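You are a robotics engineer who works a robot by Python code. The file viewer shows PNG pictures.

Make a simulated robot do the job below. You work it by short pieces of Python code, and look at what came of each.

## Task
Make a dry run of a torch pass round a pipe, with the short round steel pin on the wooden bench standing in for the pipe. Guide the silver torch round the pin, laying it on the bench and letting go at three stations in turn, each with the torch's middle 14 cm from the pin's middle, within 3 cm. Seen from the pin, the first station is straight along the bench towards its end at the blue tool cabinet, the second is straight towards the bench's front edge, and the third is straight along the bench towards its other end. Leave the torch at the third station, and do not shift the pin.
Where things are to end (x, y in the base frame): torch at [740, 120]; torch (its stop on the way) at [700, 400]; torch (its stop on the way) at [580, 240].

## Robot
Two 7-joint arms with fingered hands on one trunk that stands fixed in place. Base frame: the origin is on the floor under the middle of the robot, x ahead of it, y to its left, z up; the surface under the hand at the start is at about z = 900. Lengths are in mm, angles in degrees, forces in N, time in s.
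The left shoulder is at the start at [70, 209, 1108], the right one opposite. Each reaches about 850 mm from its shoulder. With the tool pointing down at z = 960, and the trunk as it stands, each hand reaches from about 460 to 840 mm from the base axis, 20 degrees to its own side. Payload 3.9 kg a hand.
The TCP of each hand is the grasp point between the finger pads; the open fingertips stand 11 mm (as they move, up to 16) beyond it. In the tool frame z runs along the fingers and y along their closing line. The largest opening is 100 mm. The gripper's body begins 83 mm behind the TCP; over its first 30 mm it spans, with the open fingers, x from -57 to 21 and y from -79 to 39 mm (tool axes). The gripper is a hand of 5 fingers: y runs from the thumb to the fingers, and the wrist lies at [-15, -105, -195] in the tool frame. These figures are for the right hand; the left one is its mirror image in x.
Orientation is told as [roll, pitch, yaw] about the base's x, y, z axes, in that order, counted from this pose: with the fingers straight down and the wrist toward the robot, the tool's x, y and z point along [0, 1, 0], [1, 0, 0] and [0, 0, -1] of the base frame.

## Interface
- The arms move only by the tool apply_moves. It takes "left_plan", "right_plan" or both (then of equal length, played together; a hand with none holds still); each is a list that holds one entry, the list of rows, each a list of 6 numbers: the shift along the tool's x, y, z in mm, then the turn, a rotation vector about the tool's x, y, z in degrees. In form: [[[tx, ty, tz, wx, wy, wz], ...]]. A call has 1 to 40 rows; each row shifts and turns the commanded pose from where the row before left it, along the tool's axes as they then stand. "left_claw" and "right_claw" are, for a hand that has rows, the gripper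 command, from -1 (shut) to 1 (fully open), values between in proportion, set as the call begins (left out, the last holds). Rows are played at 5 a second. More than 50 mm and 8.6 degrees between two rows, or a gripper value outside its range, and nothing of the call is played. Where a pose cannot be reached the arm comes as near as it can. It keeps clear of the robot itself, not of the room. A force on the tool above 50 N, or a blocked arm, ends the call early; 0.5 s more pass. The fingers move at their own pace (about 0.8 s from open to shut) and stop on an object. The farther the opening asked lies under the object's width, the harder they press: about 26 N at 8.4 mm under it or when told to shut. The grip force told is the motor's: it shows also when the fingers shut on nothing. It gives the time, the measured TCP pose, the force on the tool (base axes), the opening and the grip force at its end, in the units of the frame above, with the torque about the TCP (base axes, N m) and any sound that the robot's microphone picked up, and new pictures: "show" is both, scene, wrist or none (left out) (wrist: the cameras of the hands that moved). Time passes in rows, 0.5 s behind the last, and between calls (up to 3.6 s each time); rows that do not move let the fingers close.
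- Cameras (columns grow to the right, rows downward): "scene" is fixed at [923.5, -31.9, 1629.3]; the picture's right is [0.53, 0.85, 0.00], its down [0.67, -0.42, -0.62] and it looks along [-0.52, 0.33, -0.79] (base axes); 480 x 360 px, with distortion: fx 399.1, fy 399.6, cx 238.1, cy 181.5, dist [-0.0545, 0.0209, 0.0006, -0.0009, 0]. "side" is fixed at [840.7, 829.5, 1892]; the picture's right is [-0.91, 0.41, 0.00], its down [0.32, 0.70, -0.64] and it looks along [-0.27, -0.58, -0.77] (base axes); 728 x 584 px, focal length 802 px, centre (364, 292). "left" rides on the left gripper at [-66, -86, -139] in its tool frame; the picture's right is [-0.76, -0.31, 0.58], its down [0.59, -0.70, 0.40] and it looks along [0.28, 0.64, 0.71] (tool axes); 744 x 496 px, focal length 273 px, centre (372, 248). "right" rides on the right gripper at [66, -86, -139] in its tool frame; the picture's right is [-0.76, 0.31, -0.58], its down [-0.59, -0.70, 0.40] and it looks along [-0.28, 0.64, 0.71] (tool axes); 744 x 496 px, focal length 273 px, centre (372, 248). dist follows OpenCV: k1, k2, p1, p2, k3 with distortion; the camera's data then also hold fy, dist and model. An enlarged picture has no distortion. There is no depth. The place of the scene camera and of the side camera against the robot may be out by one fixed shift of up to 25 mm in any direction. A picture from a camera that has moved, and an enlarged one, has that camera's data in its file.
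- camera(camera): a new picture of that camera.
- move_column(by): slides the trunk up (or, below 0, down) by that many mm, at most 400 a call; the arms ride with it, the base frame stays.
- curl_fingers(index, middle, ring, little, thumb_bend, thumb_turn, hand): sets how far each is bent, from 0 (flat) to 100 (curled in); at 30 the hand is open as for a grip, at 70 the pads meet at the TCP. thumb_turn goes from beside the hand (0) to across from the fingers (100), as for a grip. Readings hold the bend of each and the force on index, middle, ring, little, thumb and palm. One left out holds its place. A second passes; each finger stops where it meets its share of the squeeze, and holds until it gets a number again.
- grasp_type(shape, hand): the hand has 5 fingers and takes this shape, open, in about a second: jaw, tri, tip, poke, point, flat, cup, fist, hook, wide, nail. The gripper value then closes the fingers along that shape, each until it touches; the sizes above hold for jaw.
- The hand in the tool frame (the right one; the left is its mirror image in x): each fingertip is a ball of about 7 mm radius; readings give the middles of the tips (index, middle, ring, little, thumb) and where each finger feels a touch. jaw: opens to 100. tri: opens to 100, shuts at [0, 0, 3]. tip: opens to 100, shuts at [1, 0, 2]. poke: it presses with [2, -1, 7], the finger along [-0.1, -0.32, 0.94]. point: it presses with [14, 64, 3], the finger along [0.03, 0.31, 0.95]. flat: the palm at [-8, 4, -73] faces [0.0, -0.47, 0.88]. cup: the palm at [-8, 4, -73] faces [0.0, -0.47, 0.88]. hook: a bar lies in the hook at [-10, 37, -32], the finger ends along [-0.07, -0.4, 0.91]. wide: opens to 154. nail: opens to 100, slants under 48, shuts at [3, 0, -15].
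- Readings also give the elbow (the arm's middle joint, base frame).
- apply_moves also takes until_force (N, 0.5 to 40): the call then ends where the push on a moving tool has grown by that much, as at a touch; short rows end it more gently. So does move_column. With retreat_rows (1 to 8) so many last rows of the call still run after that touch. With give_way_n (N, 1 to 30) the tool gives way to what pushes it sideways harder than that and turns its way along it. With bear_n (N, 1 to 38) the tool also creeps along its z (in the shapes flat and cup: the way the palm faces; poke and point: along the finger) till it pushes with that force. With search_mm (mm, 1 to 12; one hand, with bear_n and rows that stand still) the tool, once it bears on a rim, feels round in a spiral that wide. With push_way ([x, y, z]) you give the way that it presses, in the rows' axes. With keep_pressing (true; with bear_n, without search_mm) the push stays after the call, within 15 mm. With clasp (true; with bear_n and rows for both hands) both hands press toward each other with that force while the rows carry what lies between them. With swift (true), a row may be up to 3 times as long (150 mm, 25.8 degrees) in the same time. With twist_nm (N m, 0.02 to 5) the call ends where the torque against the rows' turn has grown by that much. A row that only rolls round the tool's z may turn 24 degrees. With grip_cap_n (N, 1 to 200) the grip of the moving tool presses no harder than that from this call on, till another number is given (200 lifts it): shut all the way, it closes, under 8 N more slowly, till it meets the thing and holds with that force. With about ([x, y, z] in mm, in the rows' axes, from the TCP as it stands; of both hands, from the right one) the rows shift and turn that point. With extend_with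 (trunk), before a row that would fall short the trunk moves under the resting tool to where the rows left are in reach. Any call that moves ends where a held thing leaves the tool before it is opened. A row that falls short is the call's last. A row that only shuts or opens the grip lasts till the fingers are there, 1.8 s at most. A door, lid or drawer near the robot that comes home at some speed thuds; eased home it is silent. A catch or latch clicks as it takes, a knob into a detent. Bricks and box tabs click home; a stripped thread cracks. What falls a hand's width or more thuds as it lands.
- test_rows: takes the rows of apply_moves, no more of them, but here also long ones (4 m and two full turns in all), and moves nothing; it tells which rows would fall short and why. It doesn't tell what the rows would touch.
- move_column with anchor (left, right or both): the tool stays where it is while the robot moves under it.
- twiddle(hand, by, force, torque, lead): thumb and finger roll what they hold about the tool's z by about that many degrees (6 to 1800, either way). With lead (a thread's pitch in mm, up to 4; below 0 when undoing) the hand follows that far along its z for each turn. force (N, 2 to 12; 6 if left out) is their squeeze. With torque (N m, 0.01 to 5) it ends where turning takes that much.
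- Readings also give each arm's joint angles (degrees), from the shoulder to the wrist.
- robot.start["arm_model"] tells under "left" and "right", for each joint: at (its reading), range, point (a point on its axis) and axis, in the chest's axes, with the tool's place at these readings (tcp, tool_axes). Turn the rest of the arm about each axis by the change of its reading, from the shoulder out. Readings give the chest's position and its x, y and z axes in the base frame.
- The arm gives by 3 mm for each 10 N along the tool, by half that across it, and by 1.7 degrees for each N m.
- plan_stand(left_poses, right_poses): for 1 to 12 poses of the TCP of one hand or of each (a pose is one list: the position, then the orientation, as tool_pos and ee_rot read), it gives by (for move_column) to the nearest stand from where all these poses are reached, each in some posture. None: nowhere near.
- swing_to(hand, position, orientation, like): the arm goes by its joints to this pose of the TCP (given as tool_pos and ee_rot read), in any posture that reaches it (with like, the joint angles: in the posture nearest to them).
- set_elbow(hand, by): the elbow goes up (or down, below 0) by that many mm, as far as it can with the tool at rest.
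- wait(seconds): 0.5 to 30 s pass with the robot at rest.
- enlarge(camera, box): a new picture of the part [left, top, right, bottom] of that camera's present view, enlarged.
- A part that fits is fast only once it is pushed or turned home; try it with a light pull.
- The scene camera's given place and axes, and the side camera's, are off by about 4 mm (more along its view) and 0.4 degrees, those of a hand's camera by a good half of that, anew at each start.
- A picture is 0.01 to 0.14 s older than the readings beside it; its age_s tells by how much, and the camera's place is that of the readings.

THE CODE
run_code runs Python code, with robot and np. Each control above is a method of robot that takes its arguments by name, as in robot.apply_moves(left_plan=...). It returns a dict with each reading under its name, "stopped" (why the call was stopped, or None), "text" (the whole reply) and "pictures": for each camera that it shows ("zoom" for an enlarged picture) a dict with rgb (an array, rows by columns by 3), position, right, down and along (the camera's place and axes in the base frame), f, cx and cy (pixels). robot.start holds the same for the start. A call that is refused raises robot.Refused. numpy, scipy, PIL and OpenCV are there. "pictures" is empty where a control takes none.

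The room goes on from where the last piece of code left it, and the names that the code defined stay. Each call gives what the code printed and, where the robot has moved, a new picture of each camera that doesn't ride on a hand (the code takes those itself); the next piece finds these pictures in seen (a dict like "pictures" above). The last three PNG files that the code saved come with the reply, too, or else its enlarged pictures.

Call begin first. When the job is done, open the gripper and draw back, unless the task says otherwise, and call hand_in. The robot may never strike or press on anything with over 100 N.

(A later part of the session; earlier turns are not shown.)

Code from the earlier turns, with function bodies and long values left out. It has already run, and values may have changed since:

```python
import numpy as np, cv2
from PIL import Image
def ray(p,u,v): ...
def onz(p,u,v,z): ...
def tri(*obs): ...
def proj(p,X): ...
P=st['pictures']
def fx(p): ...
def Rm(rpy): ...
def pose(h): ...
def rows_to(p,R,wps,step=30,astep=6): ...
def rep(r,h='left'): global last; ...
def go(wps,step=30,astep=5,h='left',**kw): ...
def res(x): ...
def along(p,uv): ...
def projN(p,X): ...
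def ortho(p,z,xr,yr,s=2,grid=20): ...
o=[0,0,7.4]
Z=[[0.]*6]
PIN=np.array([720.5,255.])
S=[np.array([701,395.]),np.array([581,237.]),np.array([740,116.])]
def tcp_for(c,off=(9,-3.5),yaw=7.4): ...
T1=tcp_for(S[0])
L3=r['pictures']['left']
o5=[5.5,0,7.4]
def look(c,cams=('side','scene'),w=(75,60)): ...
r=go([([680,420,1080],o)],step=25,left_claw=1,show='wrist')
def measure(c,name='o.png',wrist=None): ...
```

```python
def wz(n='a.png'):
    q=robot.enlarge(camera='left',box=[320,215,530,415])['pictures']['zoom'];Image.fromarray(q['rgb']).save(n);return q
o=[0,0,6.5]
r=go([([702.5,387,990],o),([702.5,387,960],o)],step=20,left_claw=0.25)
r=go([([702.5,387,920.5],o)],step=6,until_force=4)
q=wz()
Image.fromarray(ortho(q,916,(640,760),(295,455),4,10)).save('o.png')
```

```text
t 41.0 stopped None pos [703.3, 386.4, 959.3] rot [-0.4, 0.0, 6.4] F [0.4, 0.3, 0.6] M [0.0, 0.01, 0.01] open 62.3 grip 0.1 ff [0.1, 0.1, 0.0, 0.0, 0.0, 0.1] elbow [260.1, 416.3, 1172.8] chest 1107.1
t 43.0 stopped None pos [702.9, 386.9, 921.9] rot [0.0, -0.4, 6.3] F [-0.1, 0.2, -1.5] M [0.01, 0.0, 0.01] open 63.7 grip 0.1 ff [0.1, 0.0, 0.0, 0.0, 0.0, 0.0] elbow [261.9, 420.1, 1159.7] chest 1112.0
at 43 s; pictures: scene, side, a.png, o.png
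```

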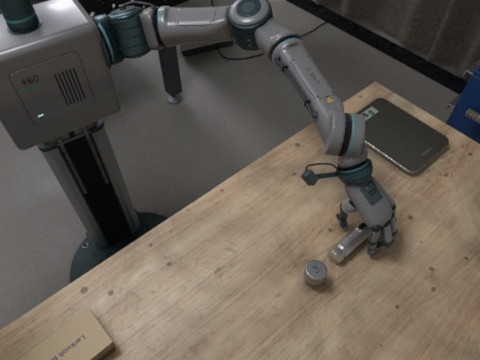

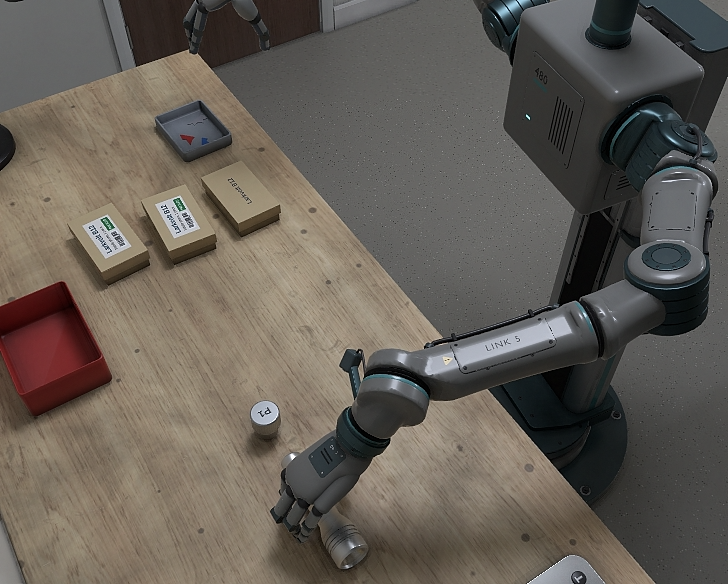

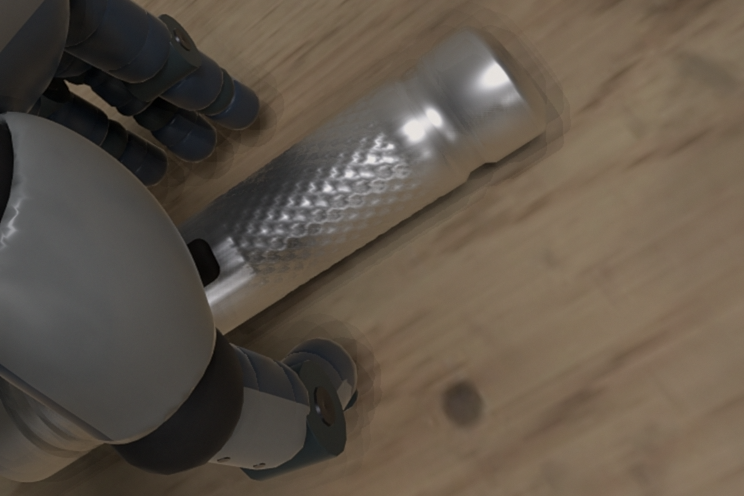

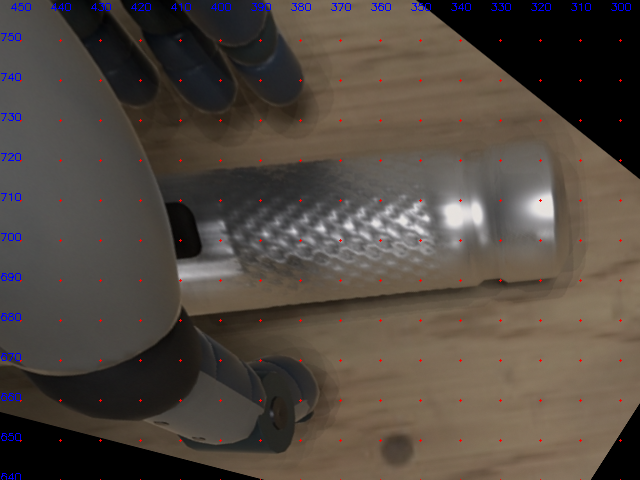

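```python
def grip_lift():
    r=rep(robot.apply_moves(left_plan=[[[0,0,1,0,0,0]]+Z*2],left_claw=-0.15))
    r=rep(robot.apply_moves(left_plan=[Z*7],left_claw=-1,grip_cap_n=24)); print(r['left_fingertips'],r['left_touch'])
    wz('a.png')
    if r['left_finger_force']<15 or r['left_opening']<12: print('no grip');return r
    r=rep(robot.apply_moves(left_plan=[[[0,0,-4,0,0,0]]*3+[[0,0,-8,0,0,0]]*3+Z*3])); print(r['left_mean force'],r['left_touch'])
    wz('b.png'); return r
r=grip_lift()
Image.fromarray(robot.enlarge(camera='side',box=[260,450,420,580])['pictures']['zoom']['rgb']).save('c.png')
```

```text
t 44.1 stopped None pos [702.1, 388.6, 922.5] rot [0.0, -0.4, 6.3] F [-0.5, 0.4, -0.2] M [0.01, 0.02, -0.03] open 44.8 grip 1.4 ff [0.1, 0.1, 0.1, 0.0, 0.0, 0.1] elbow [261.9, 420.1, 1159.7] chest 1112.0
t 46.2 stopped None pos [703.0, 386.4, 922.4] rot [-0.1, -0.4, 6.3] F [-0.3, -0.2, 0.4] M [-0.04, 0.01, -0.02] open 22.0 grip 16.6 ff [9.0, 5.4, 1.1, 0.1, 15.4, 0.1] elbow [265.1, 419.5, 1159.2] chest 1112.0
[[-4.5, 18.3, 4.1], [12.2, 16.7, 4.3], [28.7, 17.4, -0.6], [42.1, 14.5, -10.4], [-0.3, -20.5, 3.0]] [[-6.0, 13.6, 4.5], [9.9, 13.0, 2.7], [26.7, 10.8, 1.3], None, [-0.2, -17.3, 3.3]]
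t 48.1 stopped None pos [704.5, 386.2, 958.1] rot [-0.1, -0.4, 6.3] F [-0.3, 0.3, -2.5] M [-0.05, 0.03, -0.02] open 18.8 grip 24.1 ff [11.6, 8.3, 2.1, 0.0, 21.5, 0.1] elbow [258.8, 419.8, 1171.5] chest 1112.0
[-0.13, 0.22, -1.9] [[-5.5, 12.7, 2.6], [11.1, 13.2, 3.7], [27.7, 11.0, 1.8], None, [-0.3, -16.2, 3.7]]
at 48 s; pictures: scene, side, a.png, b.png, c.png
```

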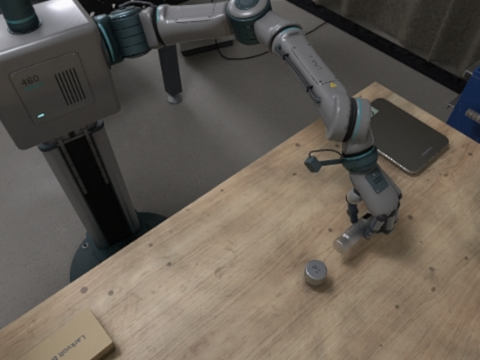

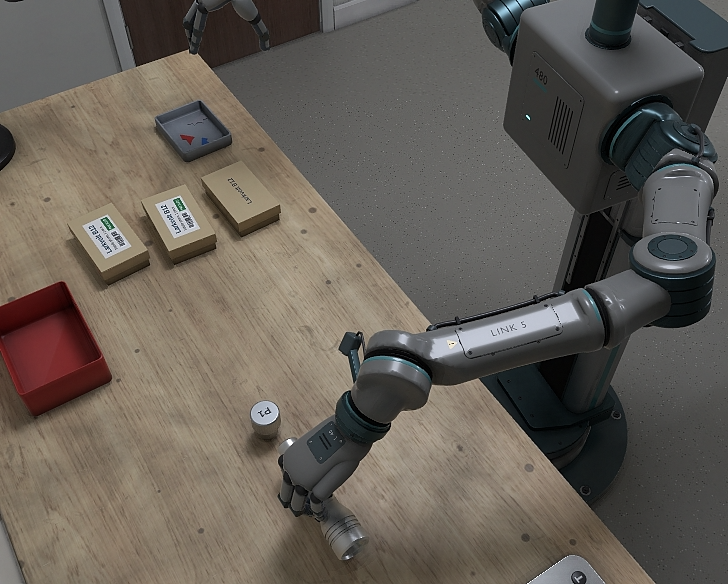

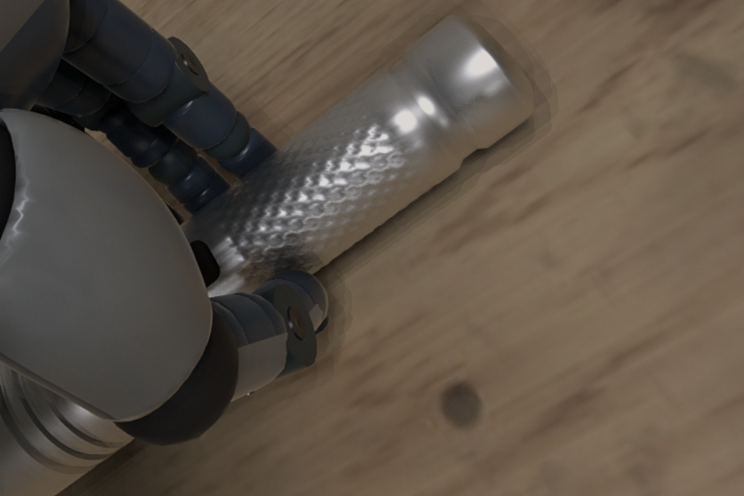

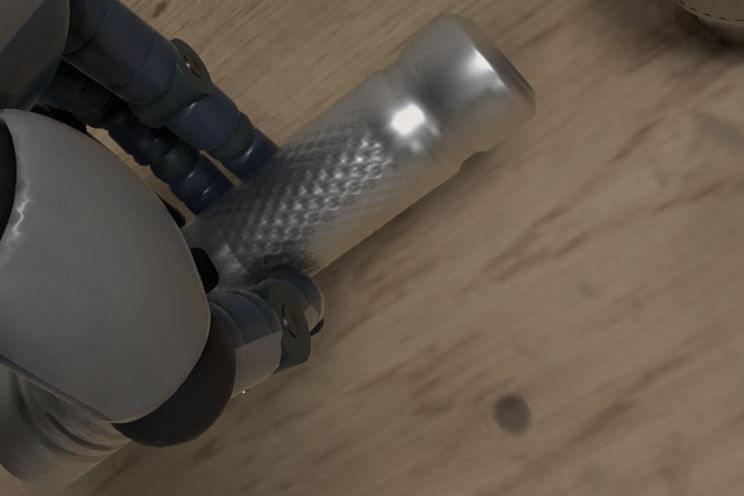

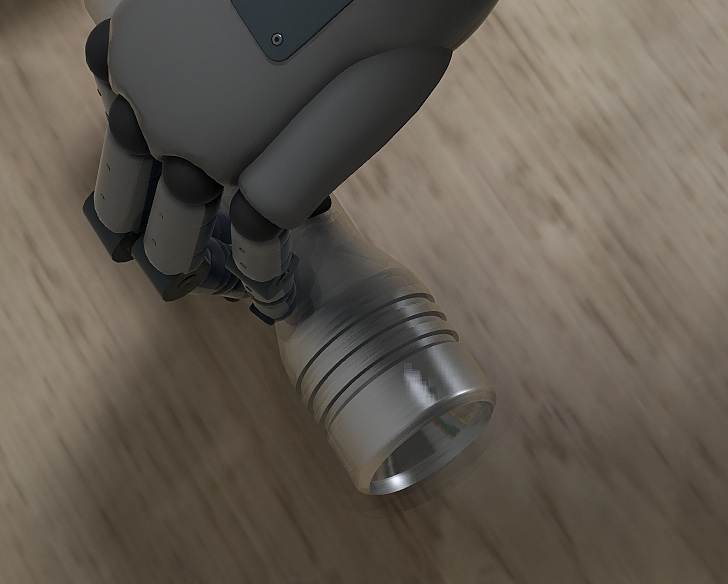

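```python
def arc(a0,a1,z,ori,rad=148,n=5):
    return [([*tcp_for(PIN+rad*np.array([np.cos(np.radians(a)),np.sin(np.radians(a))])),z],ori) for a in np.linspace(a0,a1,n+1)[1:-1]]
o5=[5.5,0,7.4]
T2=tcp_for(S[1]);print(T2)
p,_=pose('left')
r=go([([p[0],p[1],995],o5)]+arc(98,188,995,o5)+[([*T2,995],o5)],step=18,astep=2)
r=go([([*T2,940],o5)],step=12,astep=2)
wz('a.png')
r=go([([*T2,914],o5)],step=2,until_force=2.5)
r=rep(robot.wait(seconds=0.6)); print(r['left_mean force'],r['left_touch'])
wz('b.png'); look(S[1],cams=('side',))
```

```text
[585.6 228.5]
t 52.1 stopped None pos [585.3, 228.0, 994.2] rot [5.6, 0.4, 7.6] F [0.4, -1.3, -1.1] M [-0.08, -0.02, -0.02] open 18.8 grip 24.2 ff [11.5, 7.5, 1.6, 0.0, 20.4, 0.0] elbow [224.6, 428.7, 1214.9] chest 1109.4
t 53.5 stopped None pos [584.6, 227.8, 939.8] rot [5.6, -0.3, 7.6] F [0.3, 0.6, -2.0] M [-0.05, -0.02, 0.04] open 18.8 grip 24.0 ff [11.6, 7.5, 1.5, 0.1, 20.4, 0.0] elbow [233.0, 431.4, 1199.8] chest 1109.3
t 56.3 stopped stopped in row 11 (left hand): the force on the tool changed by as much as was asked; the commanded pose now lies on the row's line, as far along as the tool got pos [585.6, 230.5, 923.4] rot [5.8, 0.0, 7.0] F [0.0, -0.1, -0.1] M [0.06, 0.04, -0.05] open 19.1 grip 24.3 ff [11.7, 7.8, 2.9, 0.0, 21.0, 0.1] elbow [237.0, 427.8, 1191.8] chest 1108.3
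t 56.9 stopped None pos [585.7, 230.6, 923.4] rot [5.8, 0.0, 7.0] F [0.2, 0.3, -0.6] M [-0.01, -0.01, 0.0] open 19.1 grip 24.5 ff [11.6, 7.8, 2.8, 0.0, 21.1, 0.0] elbow [237.0, 427.8, 1191.8] chest 1108.3
[0.16, 0.11, 0.02] [[-6.9, 12.8, 2.8], [9.8, 12.1, 3.1], [27.2, 8.9, 2.3], None, [-0.5, -17.0, 4.5]]
at 57 s; pictures: scene, side, a.png, b.png, side_z.png
```

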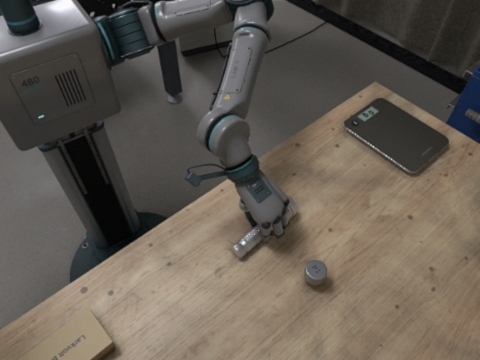

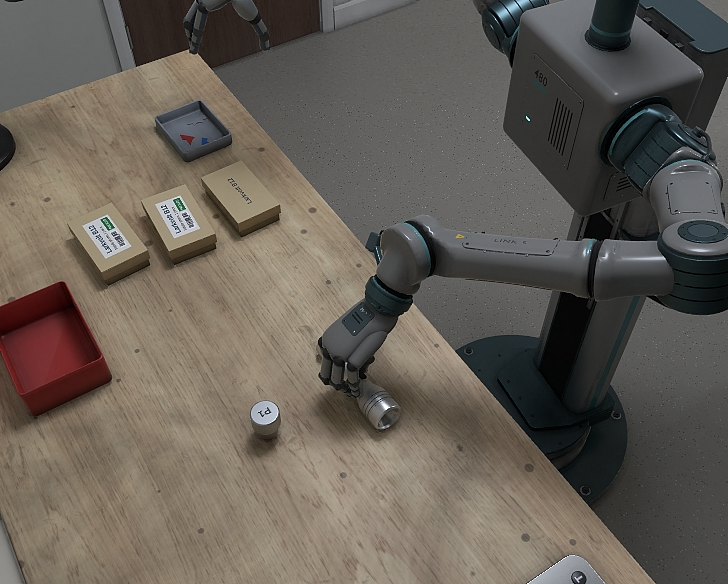

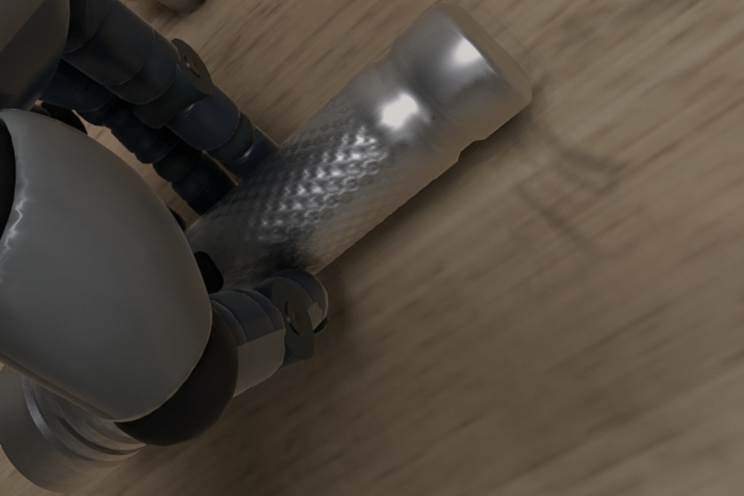

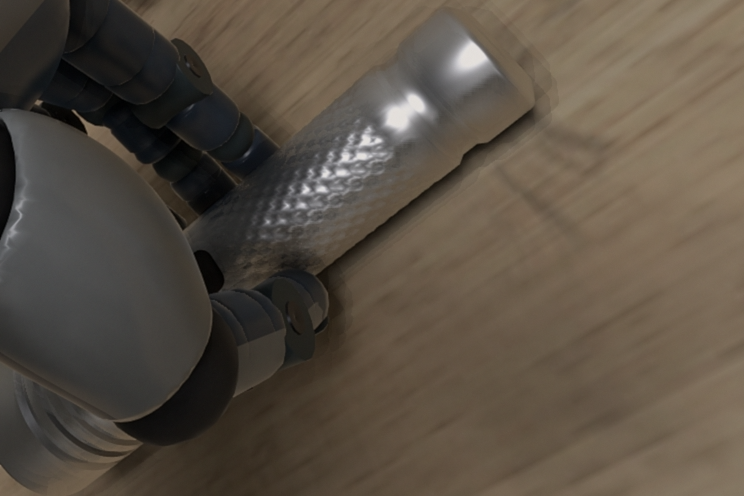

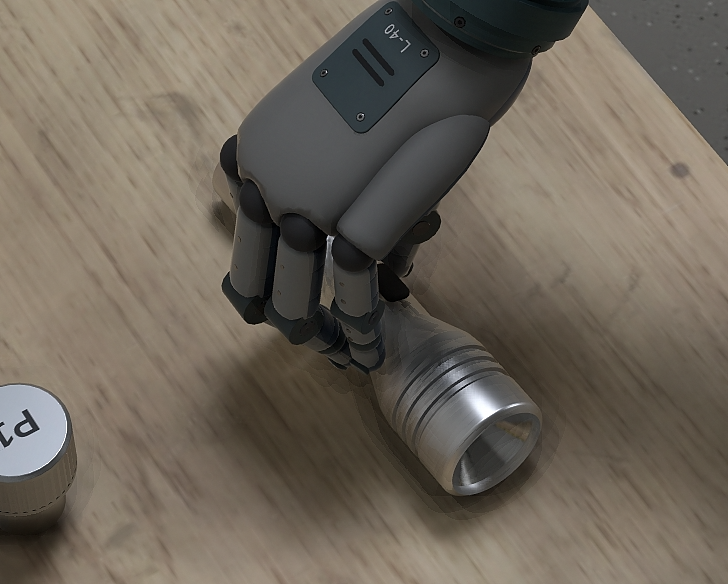

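```python
def release():
    r=rep(robot.apply_moves(left_plan=[Z*4],left_claw=-1,grip_cap_n=6)); print(r['left_mean force'])
    r=rep(robot.apply_moves(left_plan=[Z*7],left_claw=-0.2)); print(r['left_mean force'])
    r=rep(robot.apply_moves(left_plan=[Z*7],left_claw=0.3)); print(r['left_mean force'])
    return r
release()
p,_=pose('left')
r=go([([p[0],p[1],970],o5)],step=12)
r=go([([565,255,1080],[0,0,7.4])],step=25,left_claw=1)
r=rep(robot.wait(seconds=1.5))
M2=measure(S[1])
```

```text
t 58.1 stopped None pos [585.6, 230.4, 923.4] rot [5.7, 0.0, 7.0] F [0.3, -1.1, -0.3] M [-0.02, 0.03, -0.02] open 21.9 grip 6.2 ff [3.3, 3.0, 0.9, 0.0, 6.5, 0.0] elbow [237.0, 427.8, 1191.8] chest 1108.3
[0.07, -0.28, -0.65]
t 60.4 stopped None pos [585.7, 230.5, 923.4] rot [5.7, 0.0, 7.0] F [0.6, 0.2, 0.0] M [-0.01, 0.04, 0.0] open 39.9 grip 0.1 ff [0.1, 0.0, 0.1, 0.0, 0.1, 0.0] elbow [237.0, 427.8, 1191.8] chest 1108.3
[0.05, -0.01, -0.07]
t 62.4 stopped None pos [585.6, 230.5, 923.3] rot [5.7, 0.0, 7.0] F [-1.0, -0.2, 0.7] M [-0.04, 0.01, 0.0] open 65.9 grip 0.1 ff [0.1, 0.0, 0.0, 0.1, 0.0, 0.0] elbow [237.0, 427.8, 1191.8] chest 1108.3
[-0.1, -0.09, -0.12]
t 63.6 stopped None pos [585.0, 231.0, 969.6] rot [5.2, 0.2, 7.7] F [0.3, 0.0, 0.4] M [0.01, -0.02, 0.0] open 65.9 grip 0.0 ff [0.1, 0.0, 0.1, 0.1, 0.0, 0.1] elbow [228.2, 427.8, 1212.3] chest 1108.3
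t 65.0 stopped None pos [565.6, 254.1, 1078.8] rot [-0.3, -0.3, 7.2] F [0.5, 0.4, 0.2] M [-0.02, -0.03, -0.01] open 99.7 grip 0.0 ff [0.1, 0.1, 0.0, 0.0, 0.0, 0.0] elbow [187.0, 449.2, 1218.6] chest 1108.0
t 66.5 stopped None pos [565.9, 253.9, 1078.7] rot [-0.2, -0.2, 7.2] F [0.6, 0.4, 0.3] M [0.03, -0.01, -0.01] open 99.7 grip 0.0 ff [0.1, 0.0, 0.0, 0.1, 0.0, 0.0] elbow [187.6, 448.6, 1217.3] chest 1108.0
at 67 s; pictures: scene, side, side_z.png, scene_z.png, o.png
```

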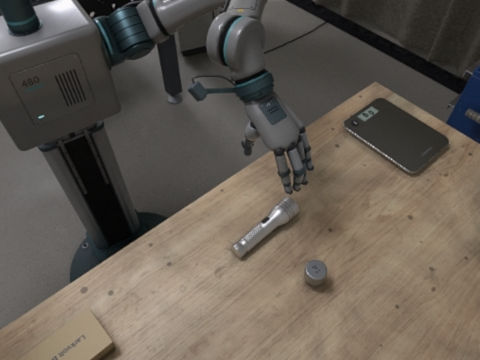

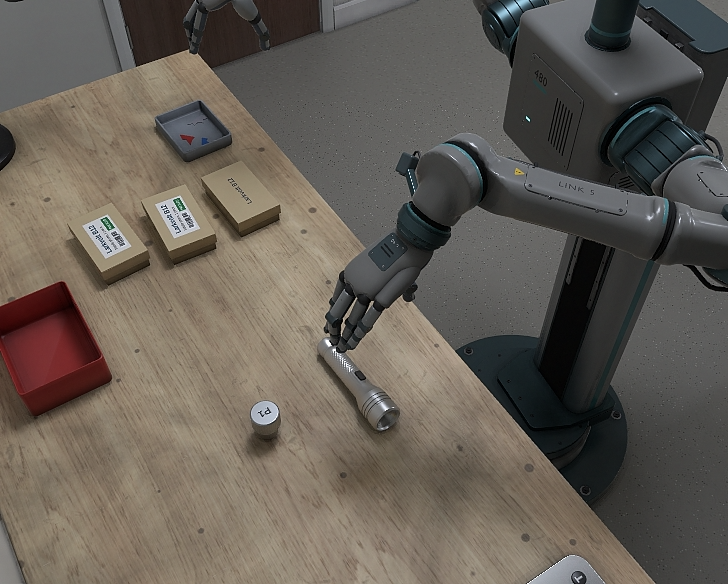

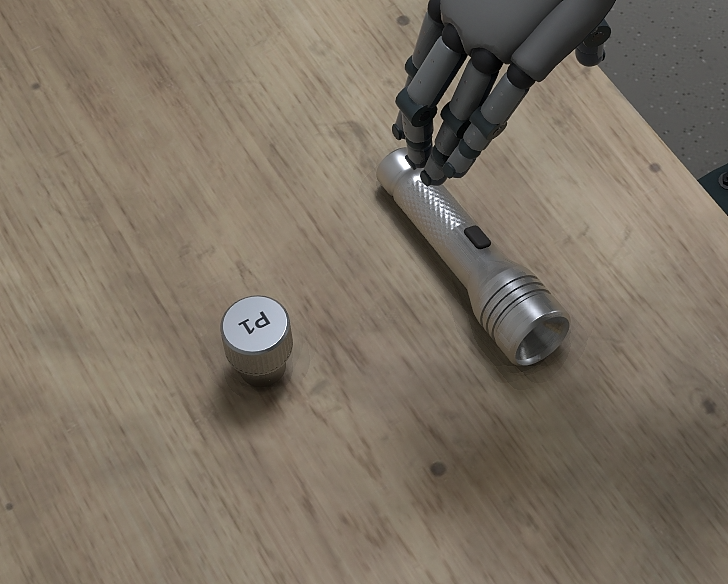

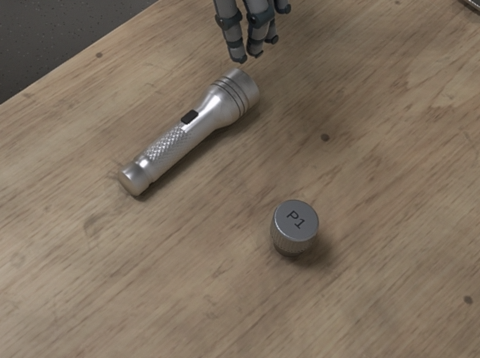

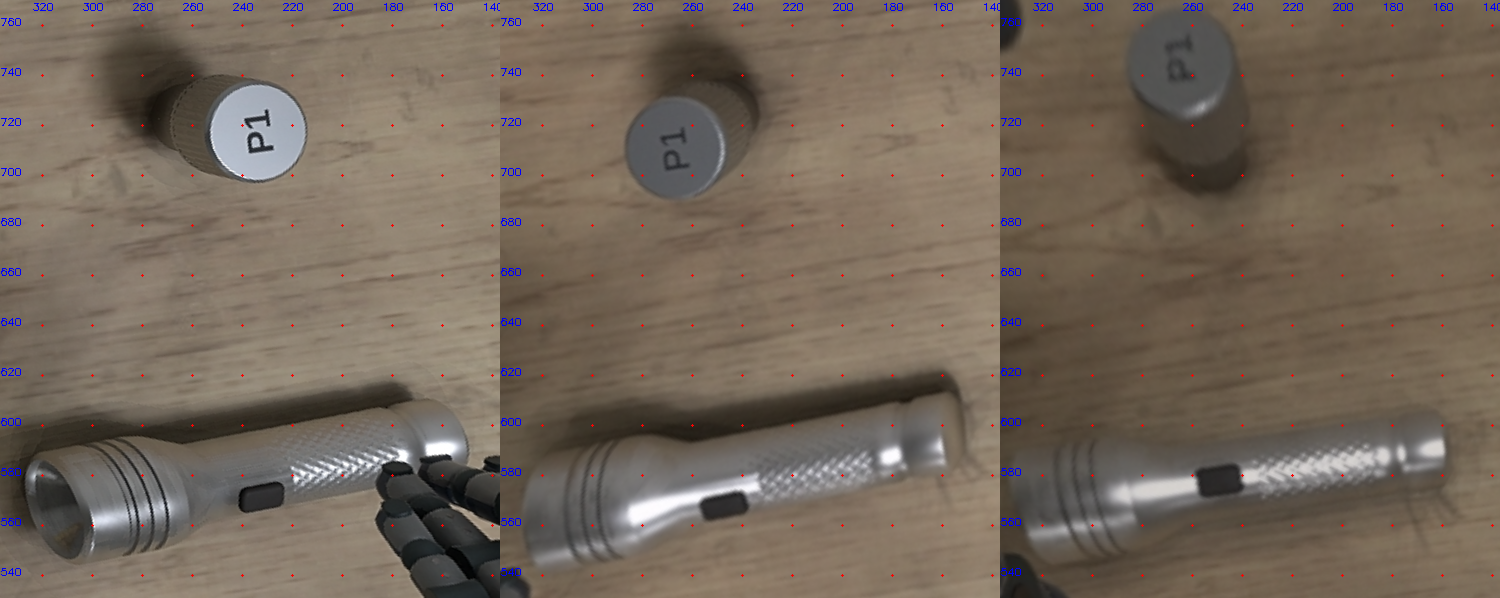

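```python
o=[0,0,8]
r=go([([583,232,990],o),([583,232,960],o)],step=20,left_claw=0.25)
r=go([([583,232,920.5],o)],step=6,until_force=4)
q=wz()
Image.fromarray(ortho(q,916,(520,640),(140,300),4,10)).save('o.png')
```

```text
t 68.4 stopped None pos [581.9, 232.8, 960.2] rot [0.3, 0.4, 8.1] F [1.4, 0.2, 0.0] M [0.01, 0.04, 0.03] open 63.8 grip 0.1 ff [0.0, 0.0, 0.0, 0.1, 0.0, 0.0] elbow [216.1, 442.7, 1195.8] chest 1109.0
t 70.5 stopped None pos [583.5, 232.2, 921.0] rot [-0.1, -0.1, 8.2] F [0.5, -0.1, 0.4] M [0.0, -0.03, 0.03] open 63.5 grip 0.1 ff [0.0, 0.0, 0.0, 0.1, 0.0, 0.0] elbow [221.1, 442.0, 1187.5] chest 1109.0
at 70 s; pictures: scene, side, a.png, o.png
```

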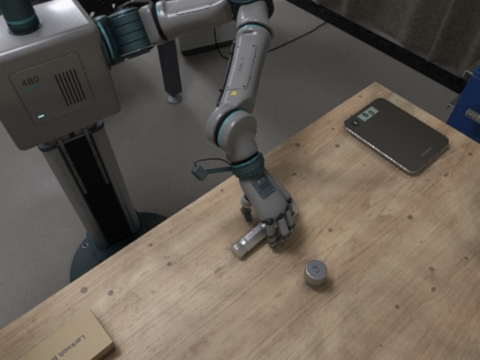

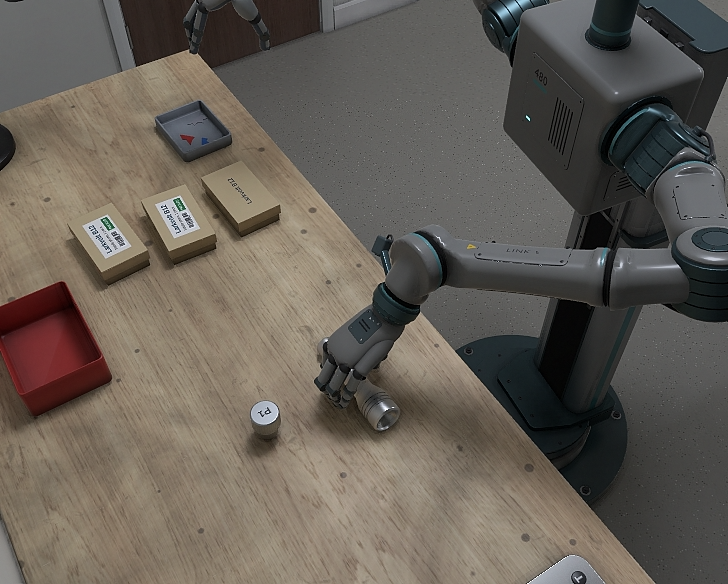

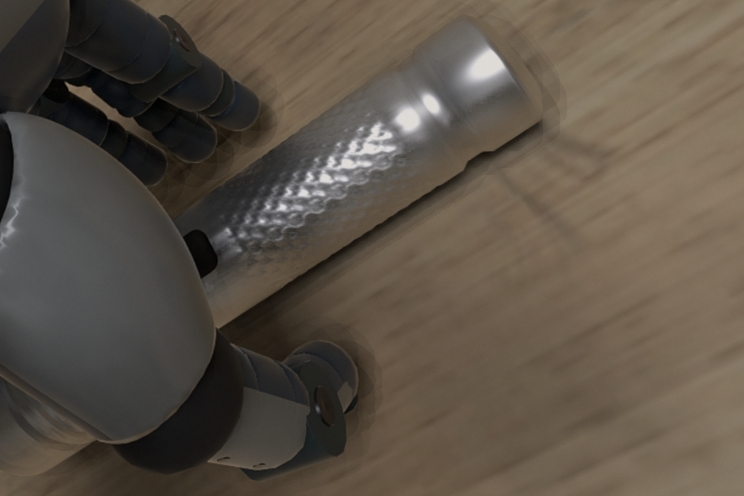

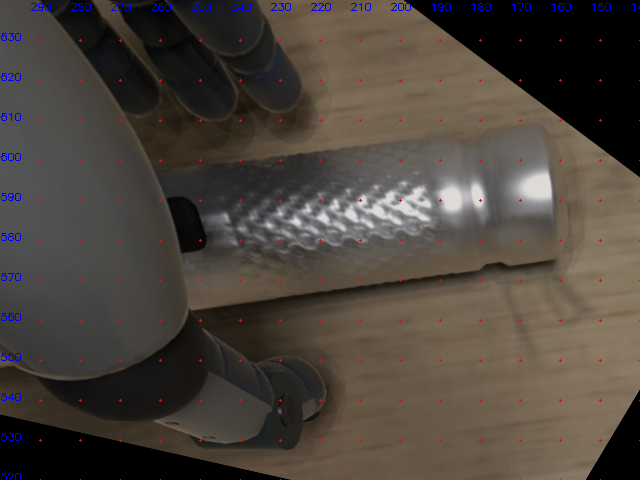

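```python
r=rep(robot.apply_moves(left_plan=[Z*4],left_claw=-0.15))
r=rep(robot.apply_moves(left_plan=[Z*12],left_claw=-1,grip_cap_n=25)); print(r['left_fingertips'],r['left_touch'])
wz('a.png')
if r['left_finger_force']>15 and r['left_opening']>12:
    r=rep(robot.apply_moves(left_plan=[[[0,0,-4,0,0,0]]*3+[[0,0,-8,0,0,0]]*3+Z*3])); print(r['left_mean force'],r['left_touch'])
    wz('b.png')
look(S[1],cams=('side',))
```

```text
t 72.0 stopped None pos [583.6, 232.0, 921.0] rot [-0.1, -0.1, 8.2] F [0.1, 0.2, -0.3] M [-0.02, 0.01, 0.03] open 42.6 grip 0.0 ff [0.1, 0.1, 0.1, 0.0, 0.0, 0.0] elbow [221.5, 444.2, 1188.4] chest 1109.0
t 75.2 stopped None pos [583.2, 232.4, 920.4] rot [-0.1, -0.1, 8.3] F [-0.4, -0.4, 0.4] M [0.03, 0.03, 0.04] open 22.0 grip 24.6 ff [12.9, 6.4, 3.3, 0.9, 22.6, 0.1] elbow [219.3, 440.7, 1187.2] chest 1109.0
[[-6.9, 19.7, 4.4], [9.2, 17.9, 4.4], [26.8, 16.9, 0.2], [41.7, 15.0, -11.2], [-0.9, -20.2, 2.4]] [[-7.3, 15.4, 2.0], [9.9, 12.9, 1.7], [27.2, 12.0, 0.4], [47.4, 12.6, -11.2], [-0.8, -14.9, 1.0]]
t 77.1 stopped None pos [583.7, 232.3, 957.1] rot [-0.2, -0.1, 8.2] F [-0.1, -0.1, -1.9] M [-0.04, -0.06, -0.02] open 21.5 grip 25.5 ff [12.5, 6.8, 4.0, 0.3, 23.2, 0.1] elbow [218.7, 439.4, 1193.5] chest 1107.2
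[-0.33, -0.06, -1.79] [[-6.5, 15.4, 2.3], [9.5, 14.0, 1.7], [28.2, 12.5, 1.1], None, [-0.5, -14.8, 1.1]]
at 77 s; pictures: scene, side, a.png, b.png, side_z.png
```

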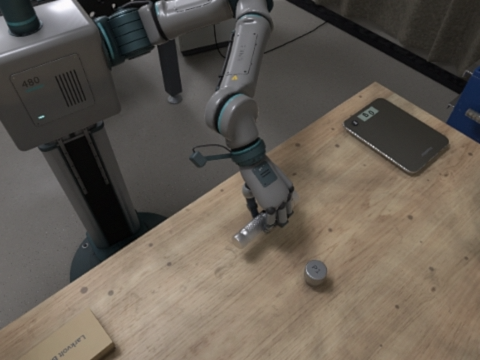

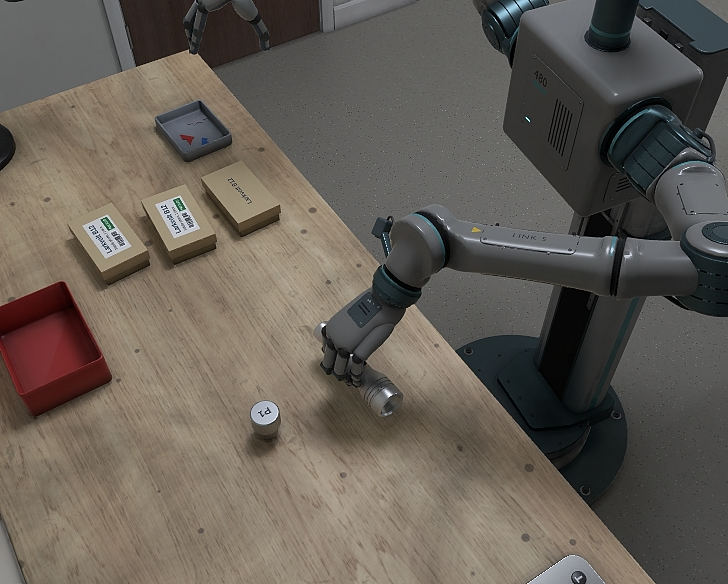

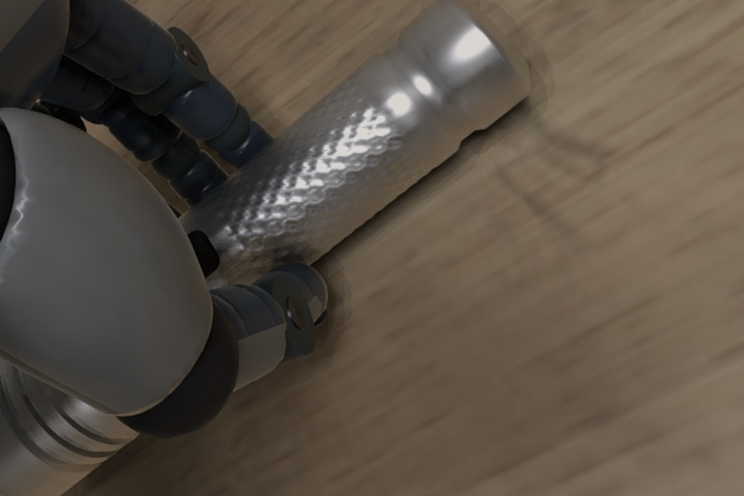

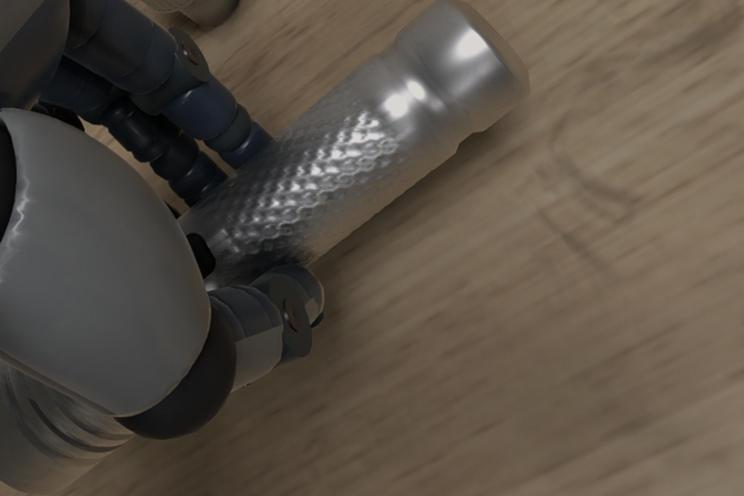

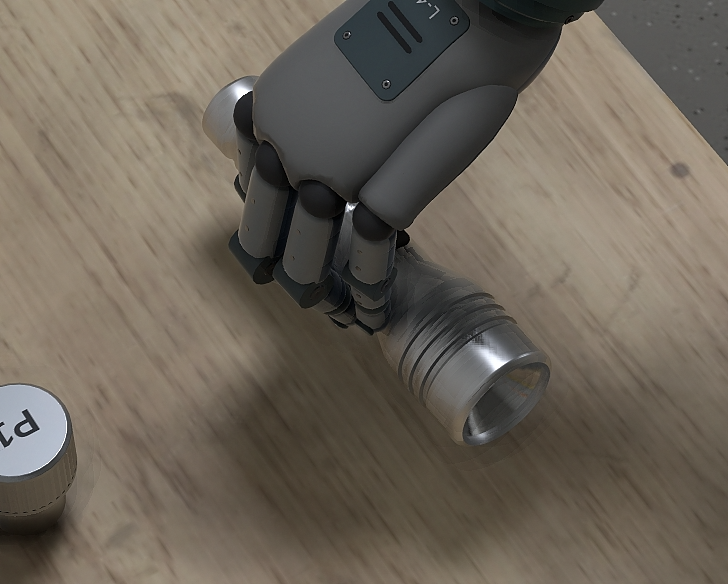

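```python
sd=fx(P['side'])
print('bin',onz(sd,111,381,900),onz(sd,36,415,900),'box',onz(sd,150,264,900),onz(sd,108,284,900),onz(sd,216,247,900))
o3=[4.5,0,3]
T3=tcp_for(S[2],off=(7,-1),yaw=3);print(T3)
p,_=pose('left')
r=go([([p[0],p[1],995],[4.5,0,7])]+arc(188,278,995,[4.5,0,5])+[([*T3,995],o3)],step=18,astep=2,show='wrist')
Image.fromarray(r['pictures']['left']['rgb']).save('l.png')
wz('a.png'); look(S[2],cams=('side',),w=(110,))
```

```text
bin [900.2  80.2 900. ] [1009.5   93.3  900. ] box [ 789.7 -120.4  900. ] [ 862.  -106.1  900. ] [ 679.7 -112.2  900. ]
[741.4 109.1]
t 81.4 stopped None pos [740.6, 108.7, 994.0] rot [4.7, -0.3, 2.8] F [0.8, 0.7, -1.9] M [-0.06, 0.01, 0.0] open 21.5 grip 25.3 ff [11.9, 6.3, 4.3, 0.0, 22.6, 0.0] elbow [340.0, 268.2, 1196.5] chest 1108.1
at 81 s; pictures: scene, side, l.png, a.png, side_z.png
```

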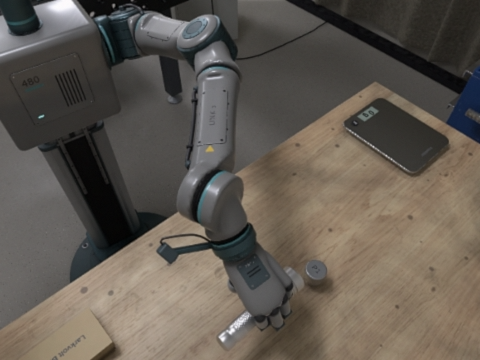

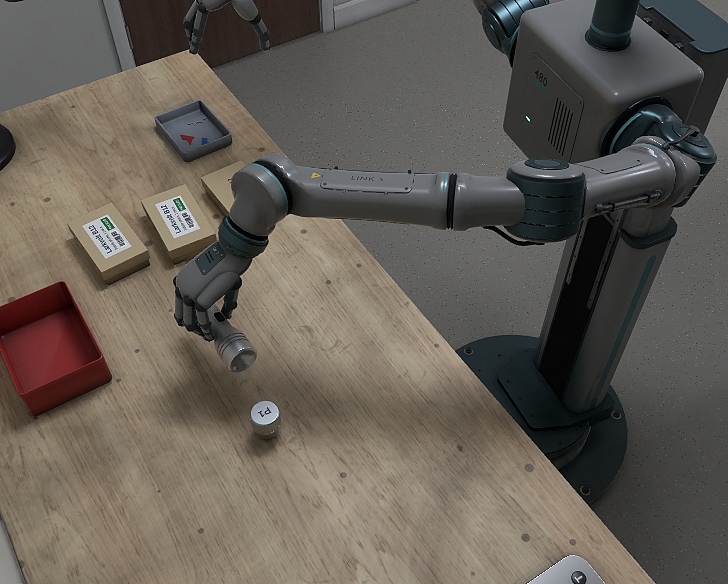

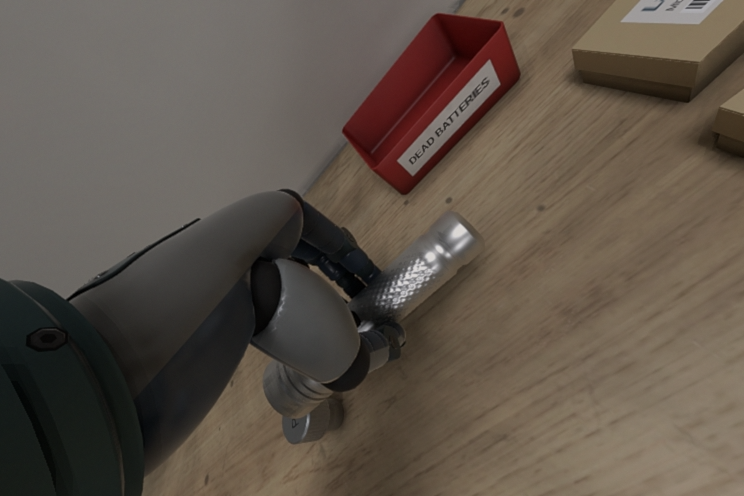

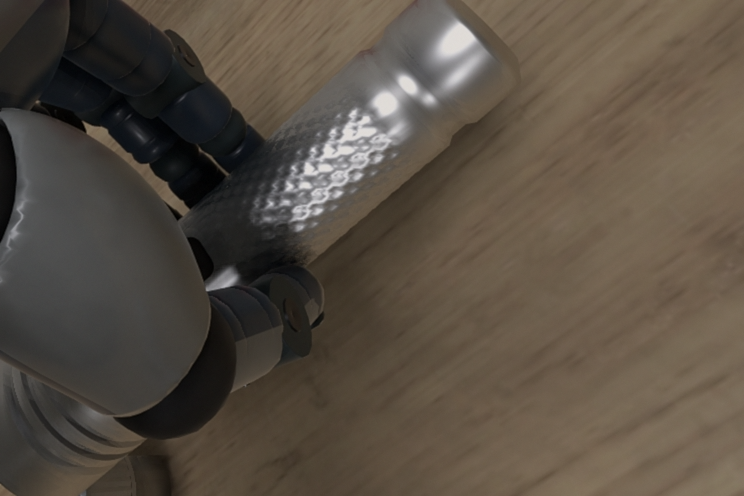

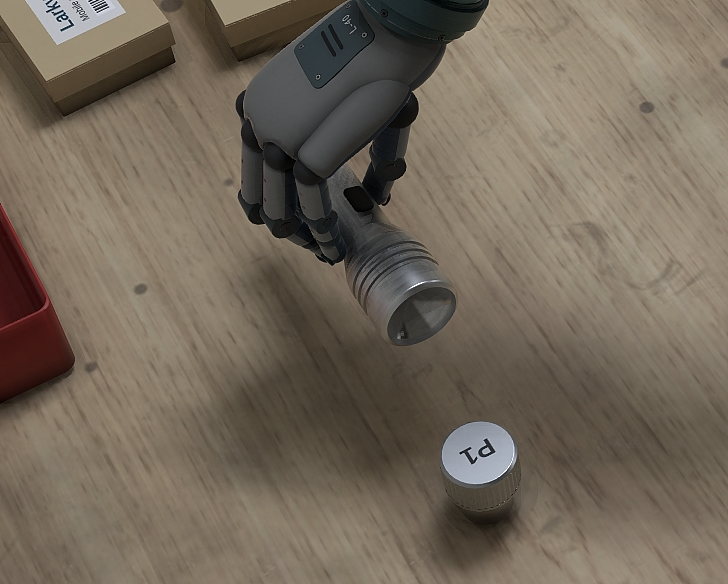

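```python
r=go([([*T3,940],o3)],step=10,astep=2,until_force=4)
r=go([([*T3,914],o3)],step=2,until_force=2.5)
r=rep(robot.wait(seconds=0.6)); print(r['left_mean force'],r['left_touch'])
wz('b.png'); look(S[2],cams=('side',),w=(110,))
```

```text
t 83.9 stopped None pos [741.0, 107.8, 940.8] rot [4.1, -0.1, 3.1] F [-0.5, -1.3, -1.9] M [-0.11, -0.01, -0.03] open 21.5 grip 24.8 ff [11.8, 7.0, 4.1, 0.1, 23.0, 0.0] elbow [345.9, 272.7, 1174.7] chest 1107.9
t 87.2 stopped stopped in row 14 (left hand): the force on the tool changed by as much as was asked; the commanded pose now lies on the row's line, as far along as the tool got pos [741.8, 108.1, 918.7] rot [5.0, 0.2, 3.0] F [0.0, 0.0, -0.2] M [-0.03, 0.01, -0.01] open 21.0 grip 24.3 ff [10.9, 7.3, 3.9, 0.0, 21.4, 0.1] elbow [347.1, 267.5, 1172.7] chest 1107.8
t 87.8 stopped None pos [741.9, 108.2, 918.8] rot [5.0, 0.2, 3.0] F [0.3, 0.7, -2.0] M [0.0, -0.03, 0.0] open 20.9 grip 25.3 ff [11.2, 7.4, 3.5, 0.0, 21.1, 0.0] elbow [347.1, 267.5, 1172.7] chest 1107.9
[0.26, -0.36, -1.09] [[-7.3, 13.9, 1.2], [11.3, 13.5, 1.7], [27.2, 12.2, 1.1], None, [1.6, -16.2, 1.7]]
at 88 s; pictures: scene, side, b.png, side_z.png
```

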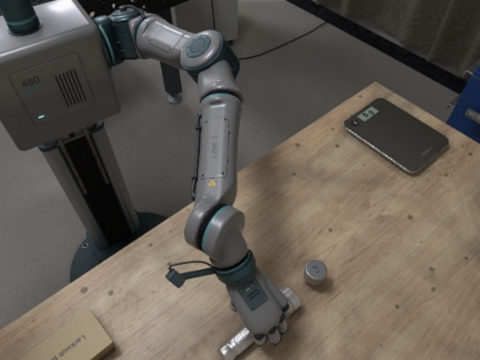

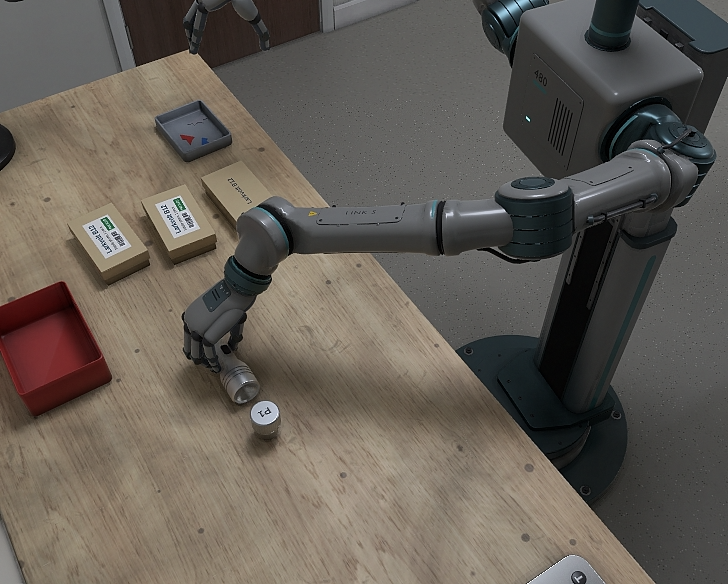

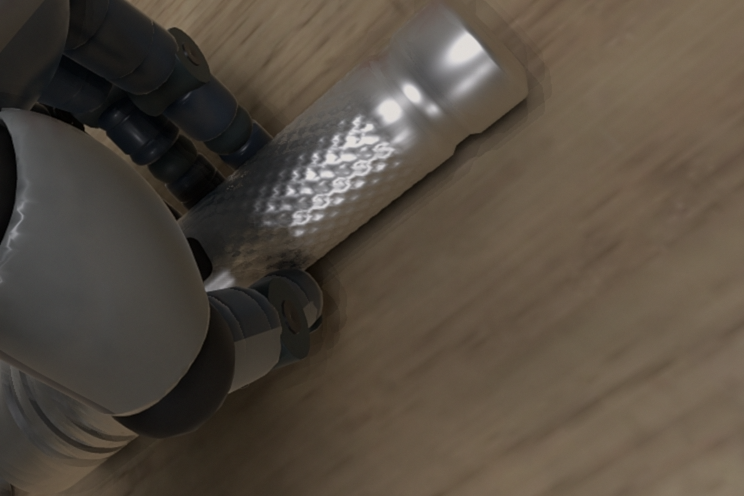

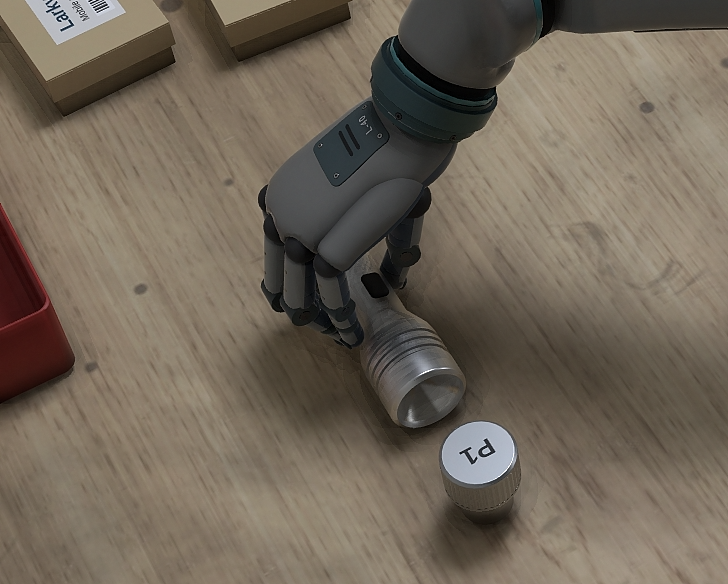

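```python
r=rep(robot.apply_moves(left_plan=[[[0,0,0.6,0,0,0]]+Z*2]))
release()
p,_=pose('left')
r=go([([p[0],p[1],975],o3)],step=12)
r=go([([700,120,1070],[0,0,5])],step=25,left_claw=1)
W3=robot.camera(camera='left')['pictures']['left']
r=go([([540,330,1130],[0,0,12])],step=30)
r=rep(robot.wait(seconds=3))
a,b=look((S[2]+PIN)/2,w=(125,85))
ims=[ortho(p,918,(680,790),(10,300),2.5,20) for p in (a,b,W3)]
Image.fromarray(np.vstack(ims)).save('o.png')
```

```text
t 88.5 stopped None pos [741.3, 108.6, 918.5] rot [5.0, 0.2, 3.0] F [0.1, -0.6, -0.3] M [0.01, 0.0, 0.03] open 20.9 grip 25.3 ff [11.2, 7.2, 3.8, 0.1, 21.0, 0.0] elbow [347.4, 267.7, 1168.3] chest 1107.9
t 89.8 stopped None pos [740.4, 109.7, 918.0] rot [4.9, 0.2, 3.0] F [0.6, 0.5, 0.8] M [0.0, 0.01, -0.01] open 24.4 grip 6.1 ff [2.6, 2.7, 1.0, 0.1, 6.1, 0.1] elbow [347.6, 266.9, 1168.5] chest 1107.9
[0.18, 0.13, -0.06]
t 91.9 stopped None pos [740.0, 109.4, 918.5] rot [5.0, 0.2, 3.0] F [-0.4, 0.9, 0.0] M [-0.01, -0.04, 0.03] open 39.7 grip 0.1 ff [0.0, 0.0, 0.0, 0.0, 0.0, 0.2] elbow [347.6, 266.9, 1168.5] chest 1107.9
[0.1, 0.07, 0.35]
t 93.9 stopped None pos [740.0, 109.4, 918.5] rot [5.0, 0.2, 3.0] F [0.2, -0.3, 0.1] M [0.04, 0.0, 0.01] open 62.5 grip 0.1 ff [0.0, 0.0, 0.0, 0.0, 0.1, 0.0] elbow [347.6, 266.9, 1168.5] chest 1107.9
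[0.17, -0.09, -0.08]
t 95.3 stopped None pos [739.8, 109.5, 975.1] rot [4.2, 0.0, 3.0] F [0.2, 0.2, 0.3] M [-0.03, 0.03, -0.04] open 62.5 grip 0.1 ff [0.1, 0.1, 0.1, 0.0, 0.0, 0.0] elbow [338.1, 267.1, 1194.1] chest 1107.9
t 96.9 stopped None pos [701.6, 119.4, 1069.0] rot [0.4, -0.2, 5.0] F [-0.4, -0.3, 0.3] M [0.01, 0.02, -0.01] open 100.1 grip 0.0 ff [0.0, 0.0, 0.1, 0.1, 0.0, 0.0] elbow [311.1, 305.0, 1236.2] chest 1108.6
t 99.3 stopped None pos [540.8, 330.9, 1130.4] rot [0.0, 0.0, 11.6] F [-0.4, 0.0, 0.2] M [-0.02, 0.03, 0.0] open 100.1 grip 0.0 ff [0.1, 0.0, 0.0, 0.1, 0.0, 0.1] elbow [152.8, 468.5, 1205.1] chest 1108.2
t 102.3 stopped None pos [541.0, 330.7, 1130.4] rot [0.0, 0.2, 11.7] F [-0.8, 0.7, -1.2] M [0.04, 0.02, 0.0] open 100.1 grip 0.1 ff [0.0, 0.0, 0.0, 0.0, 0.0, 0.0] elbow [153.5, 469.9, 1205.1] chest 1108.2
at 102 s; pictures: scene, side, side_z.png, scene_z.png, o.png
```

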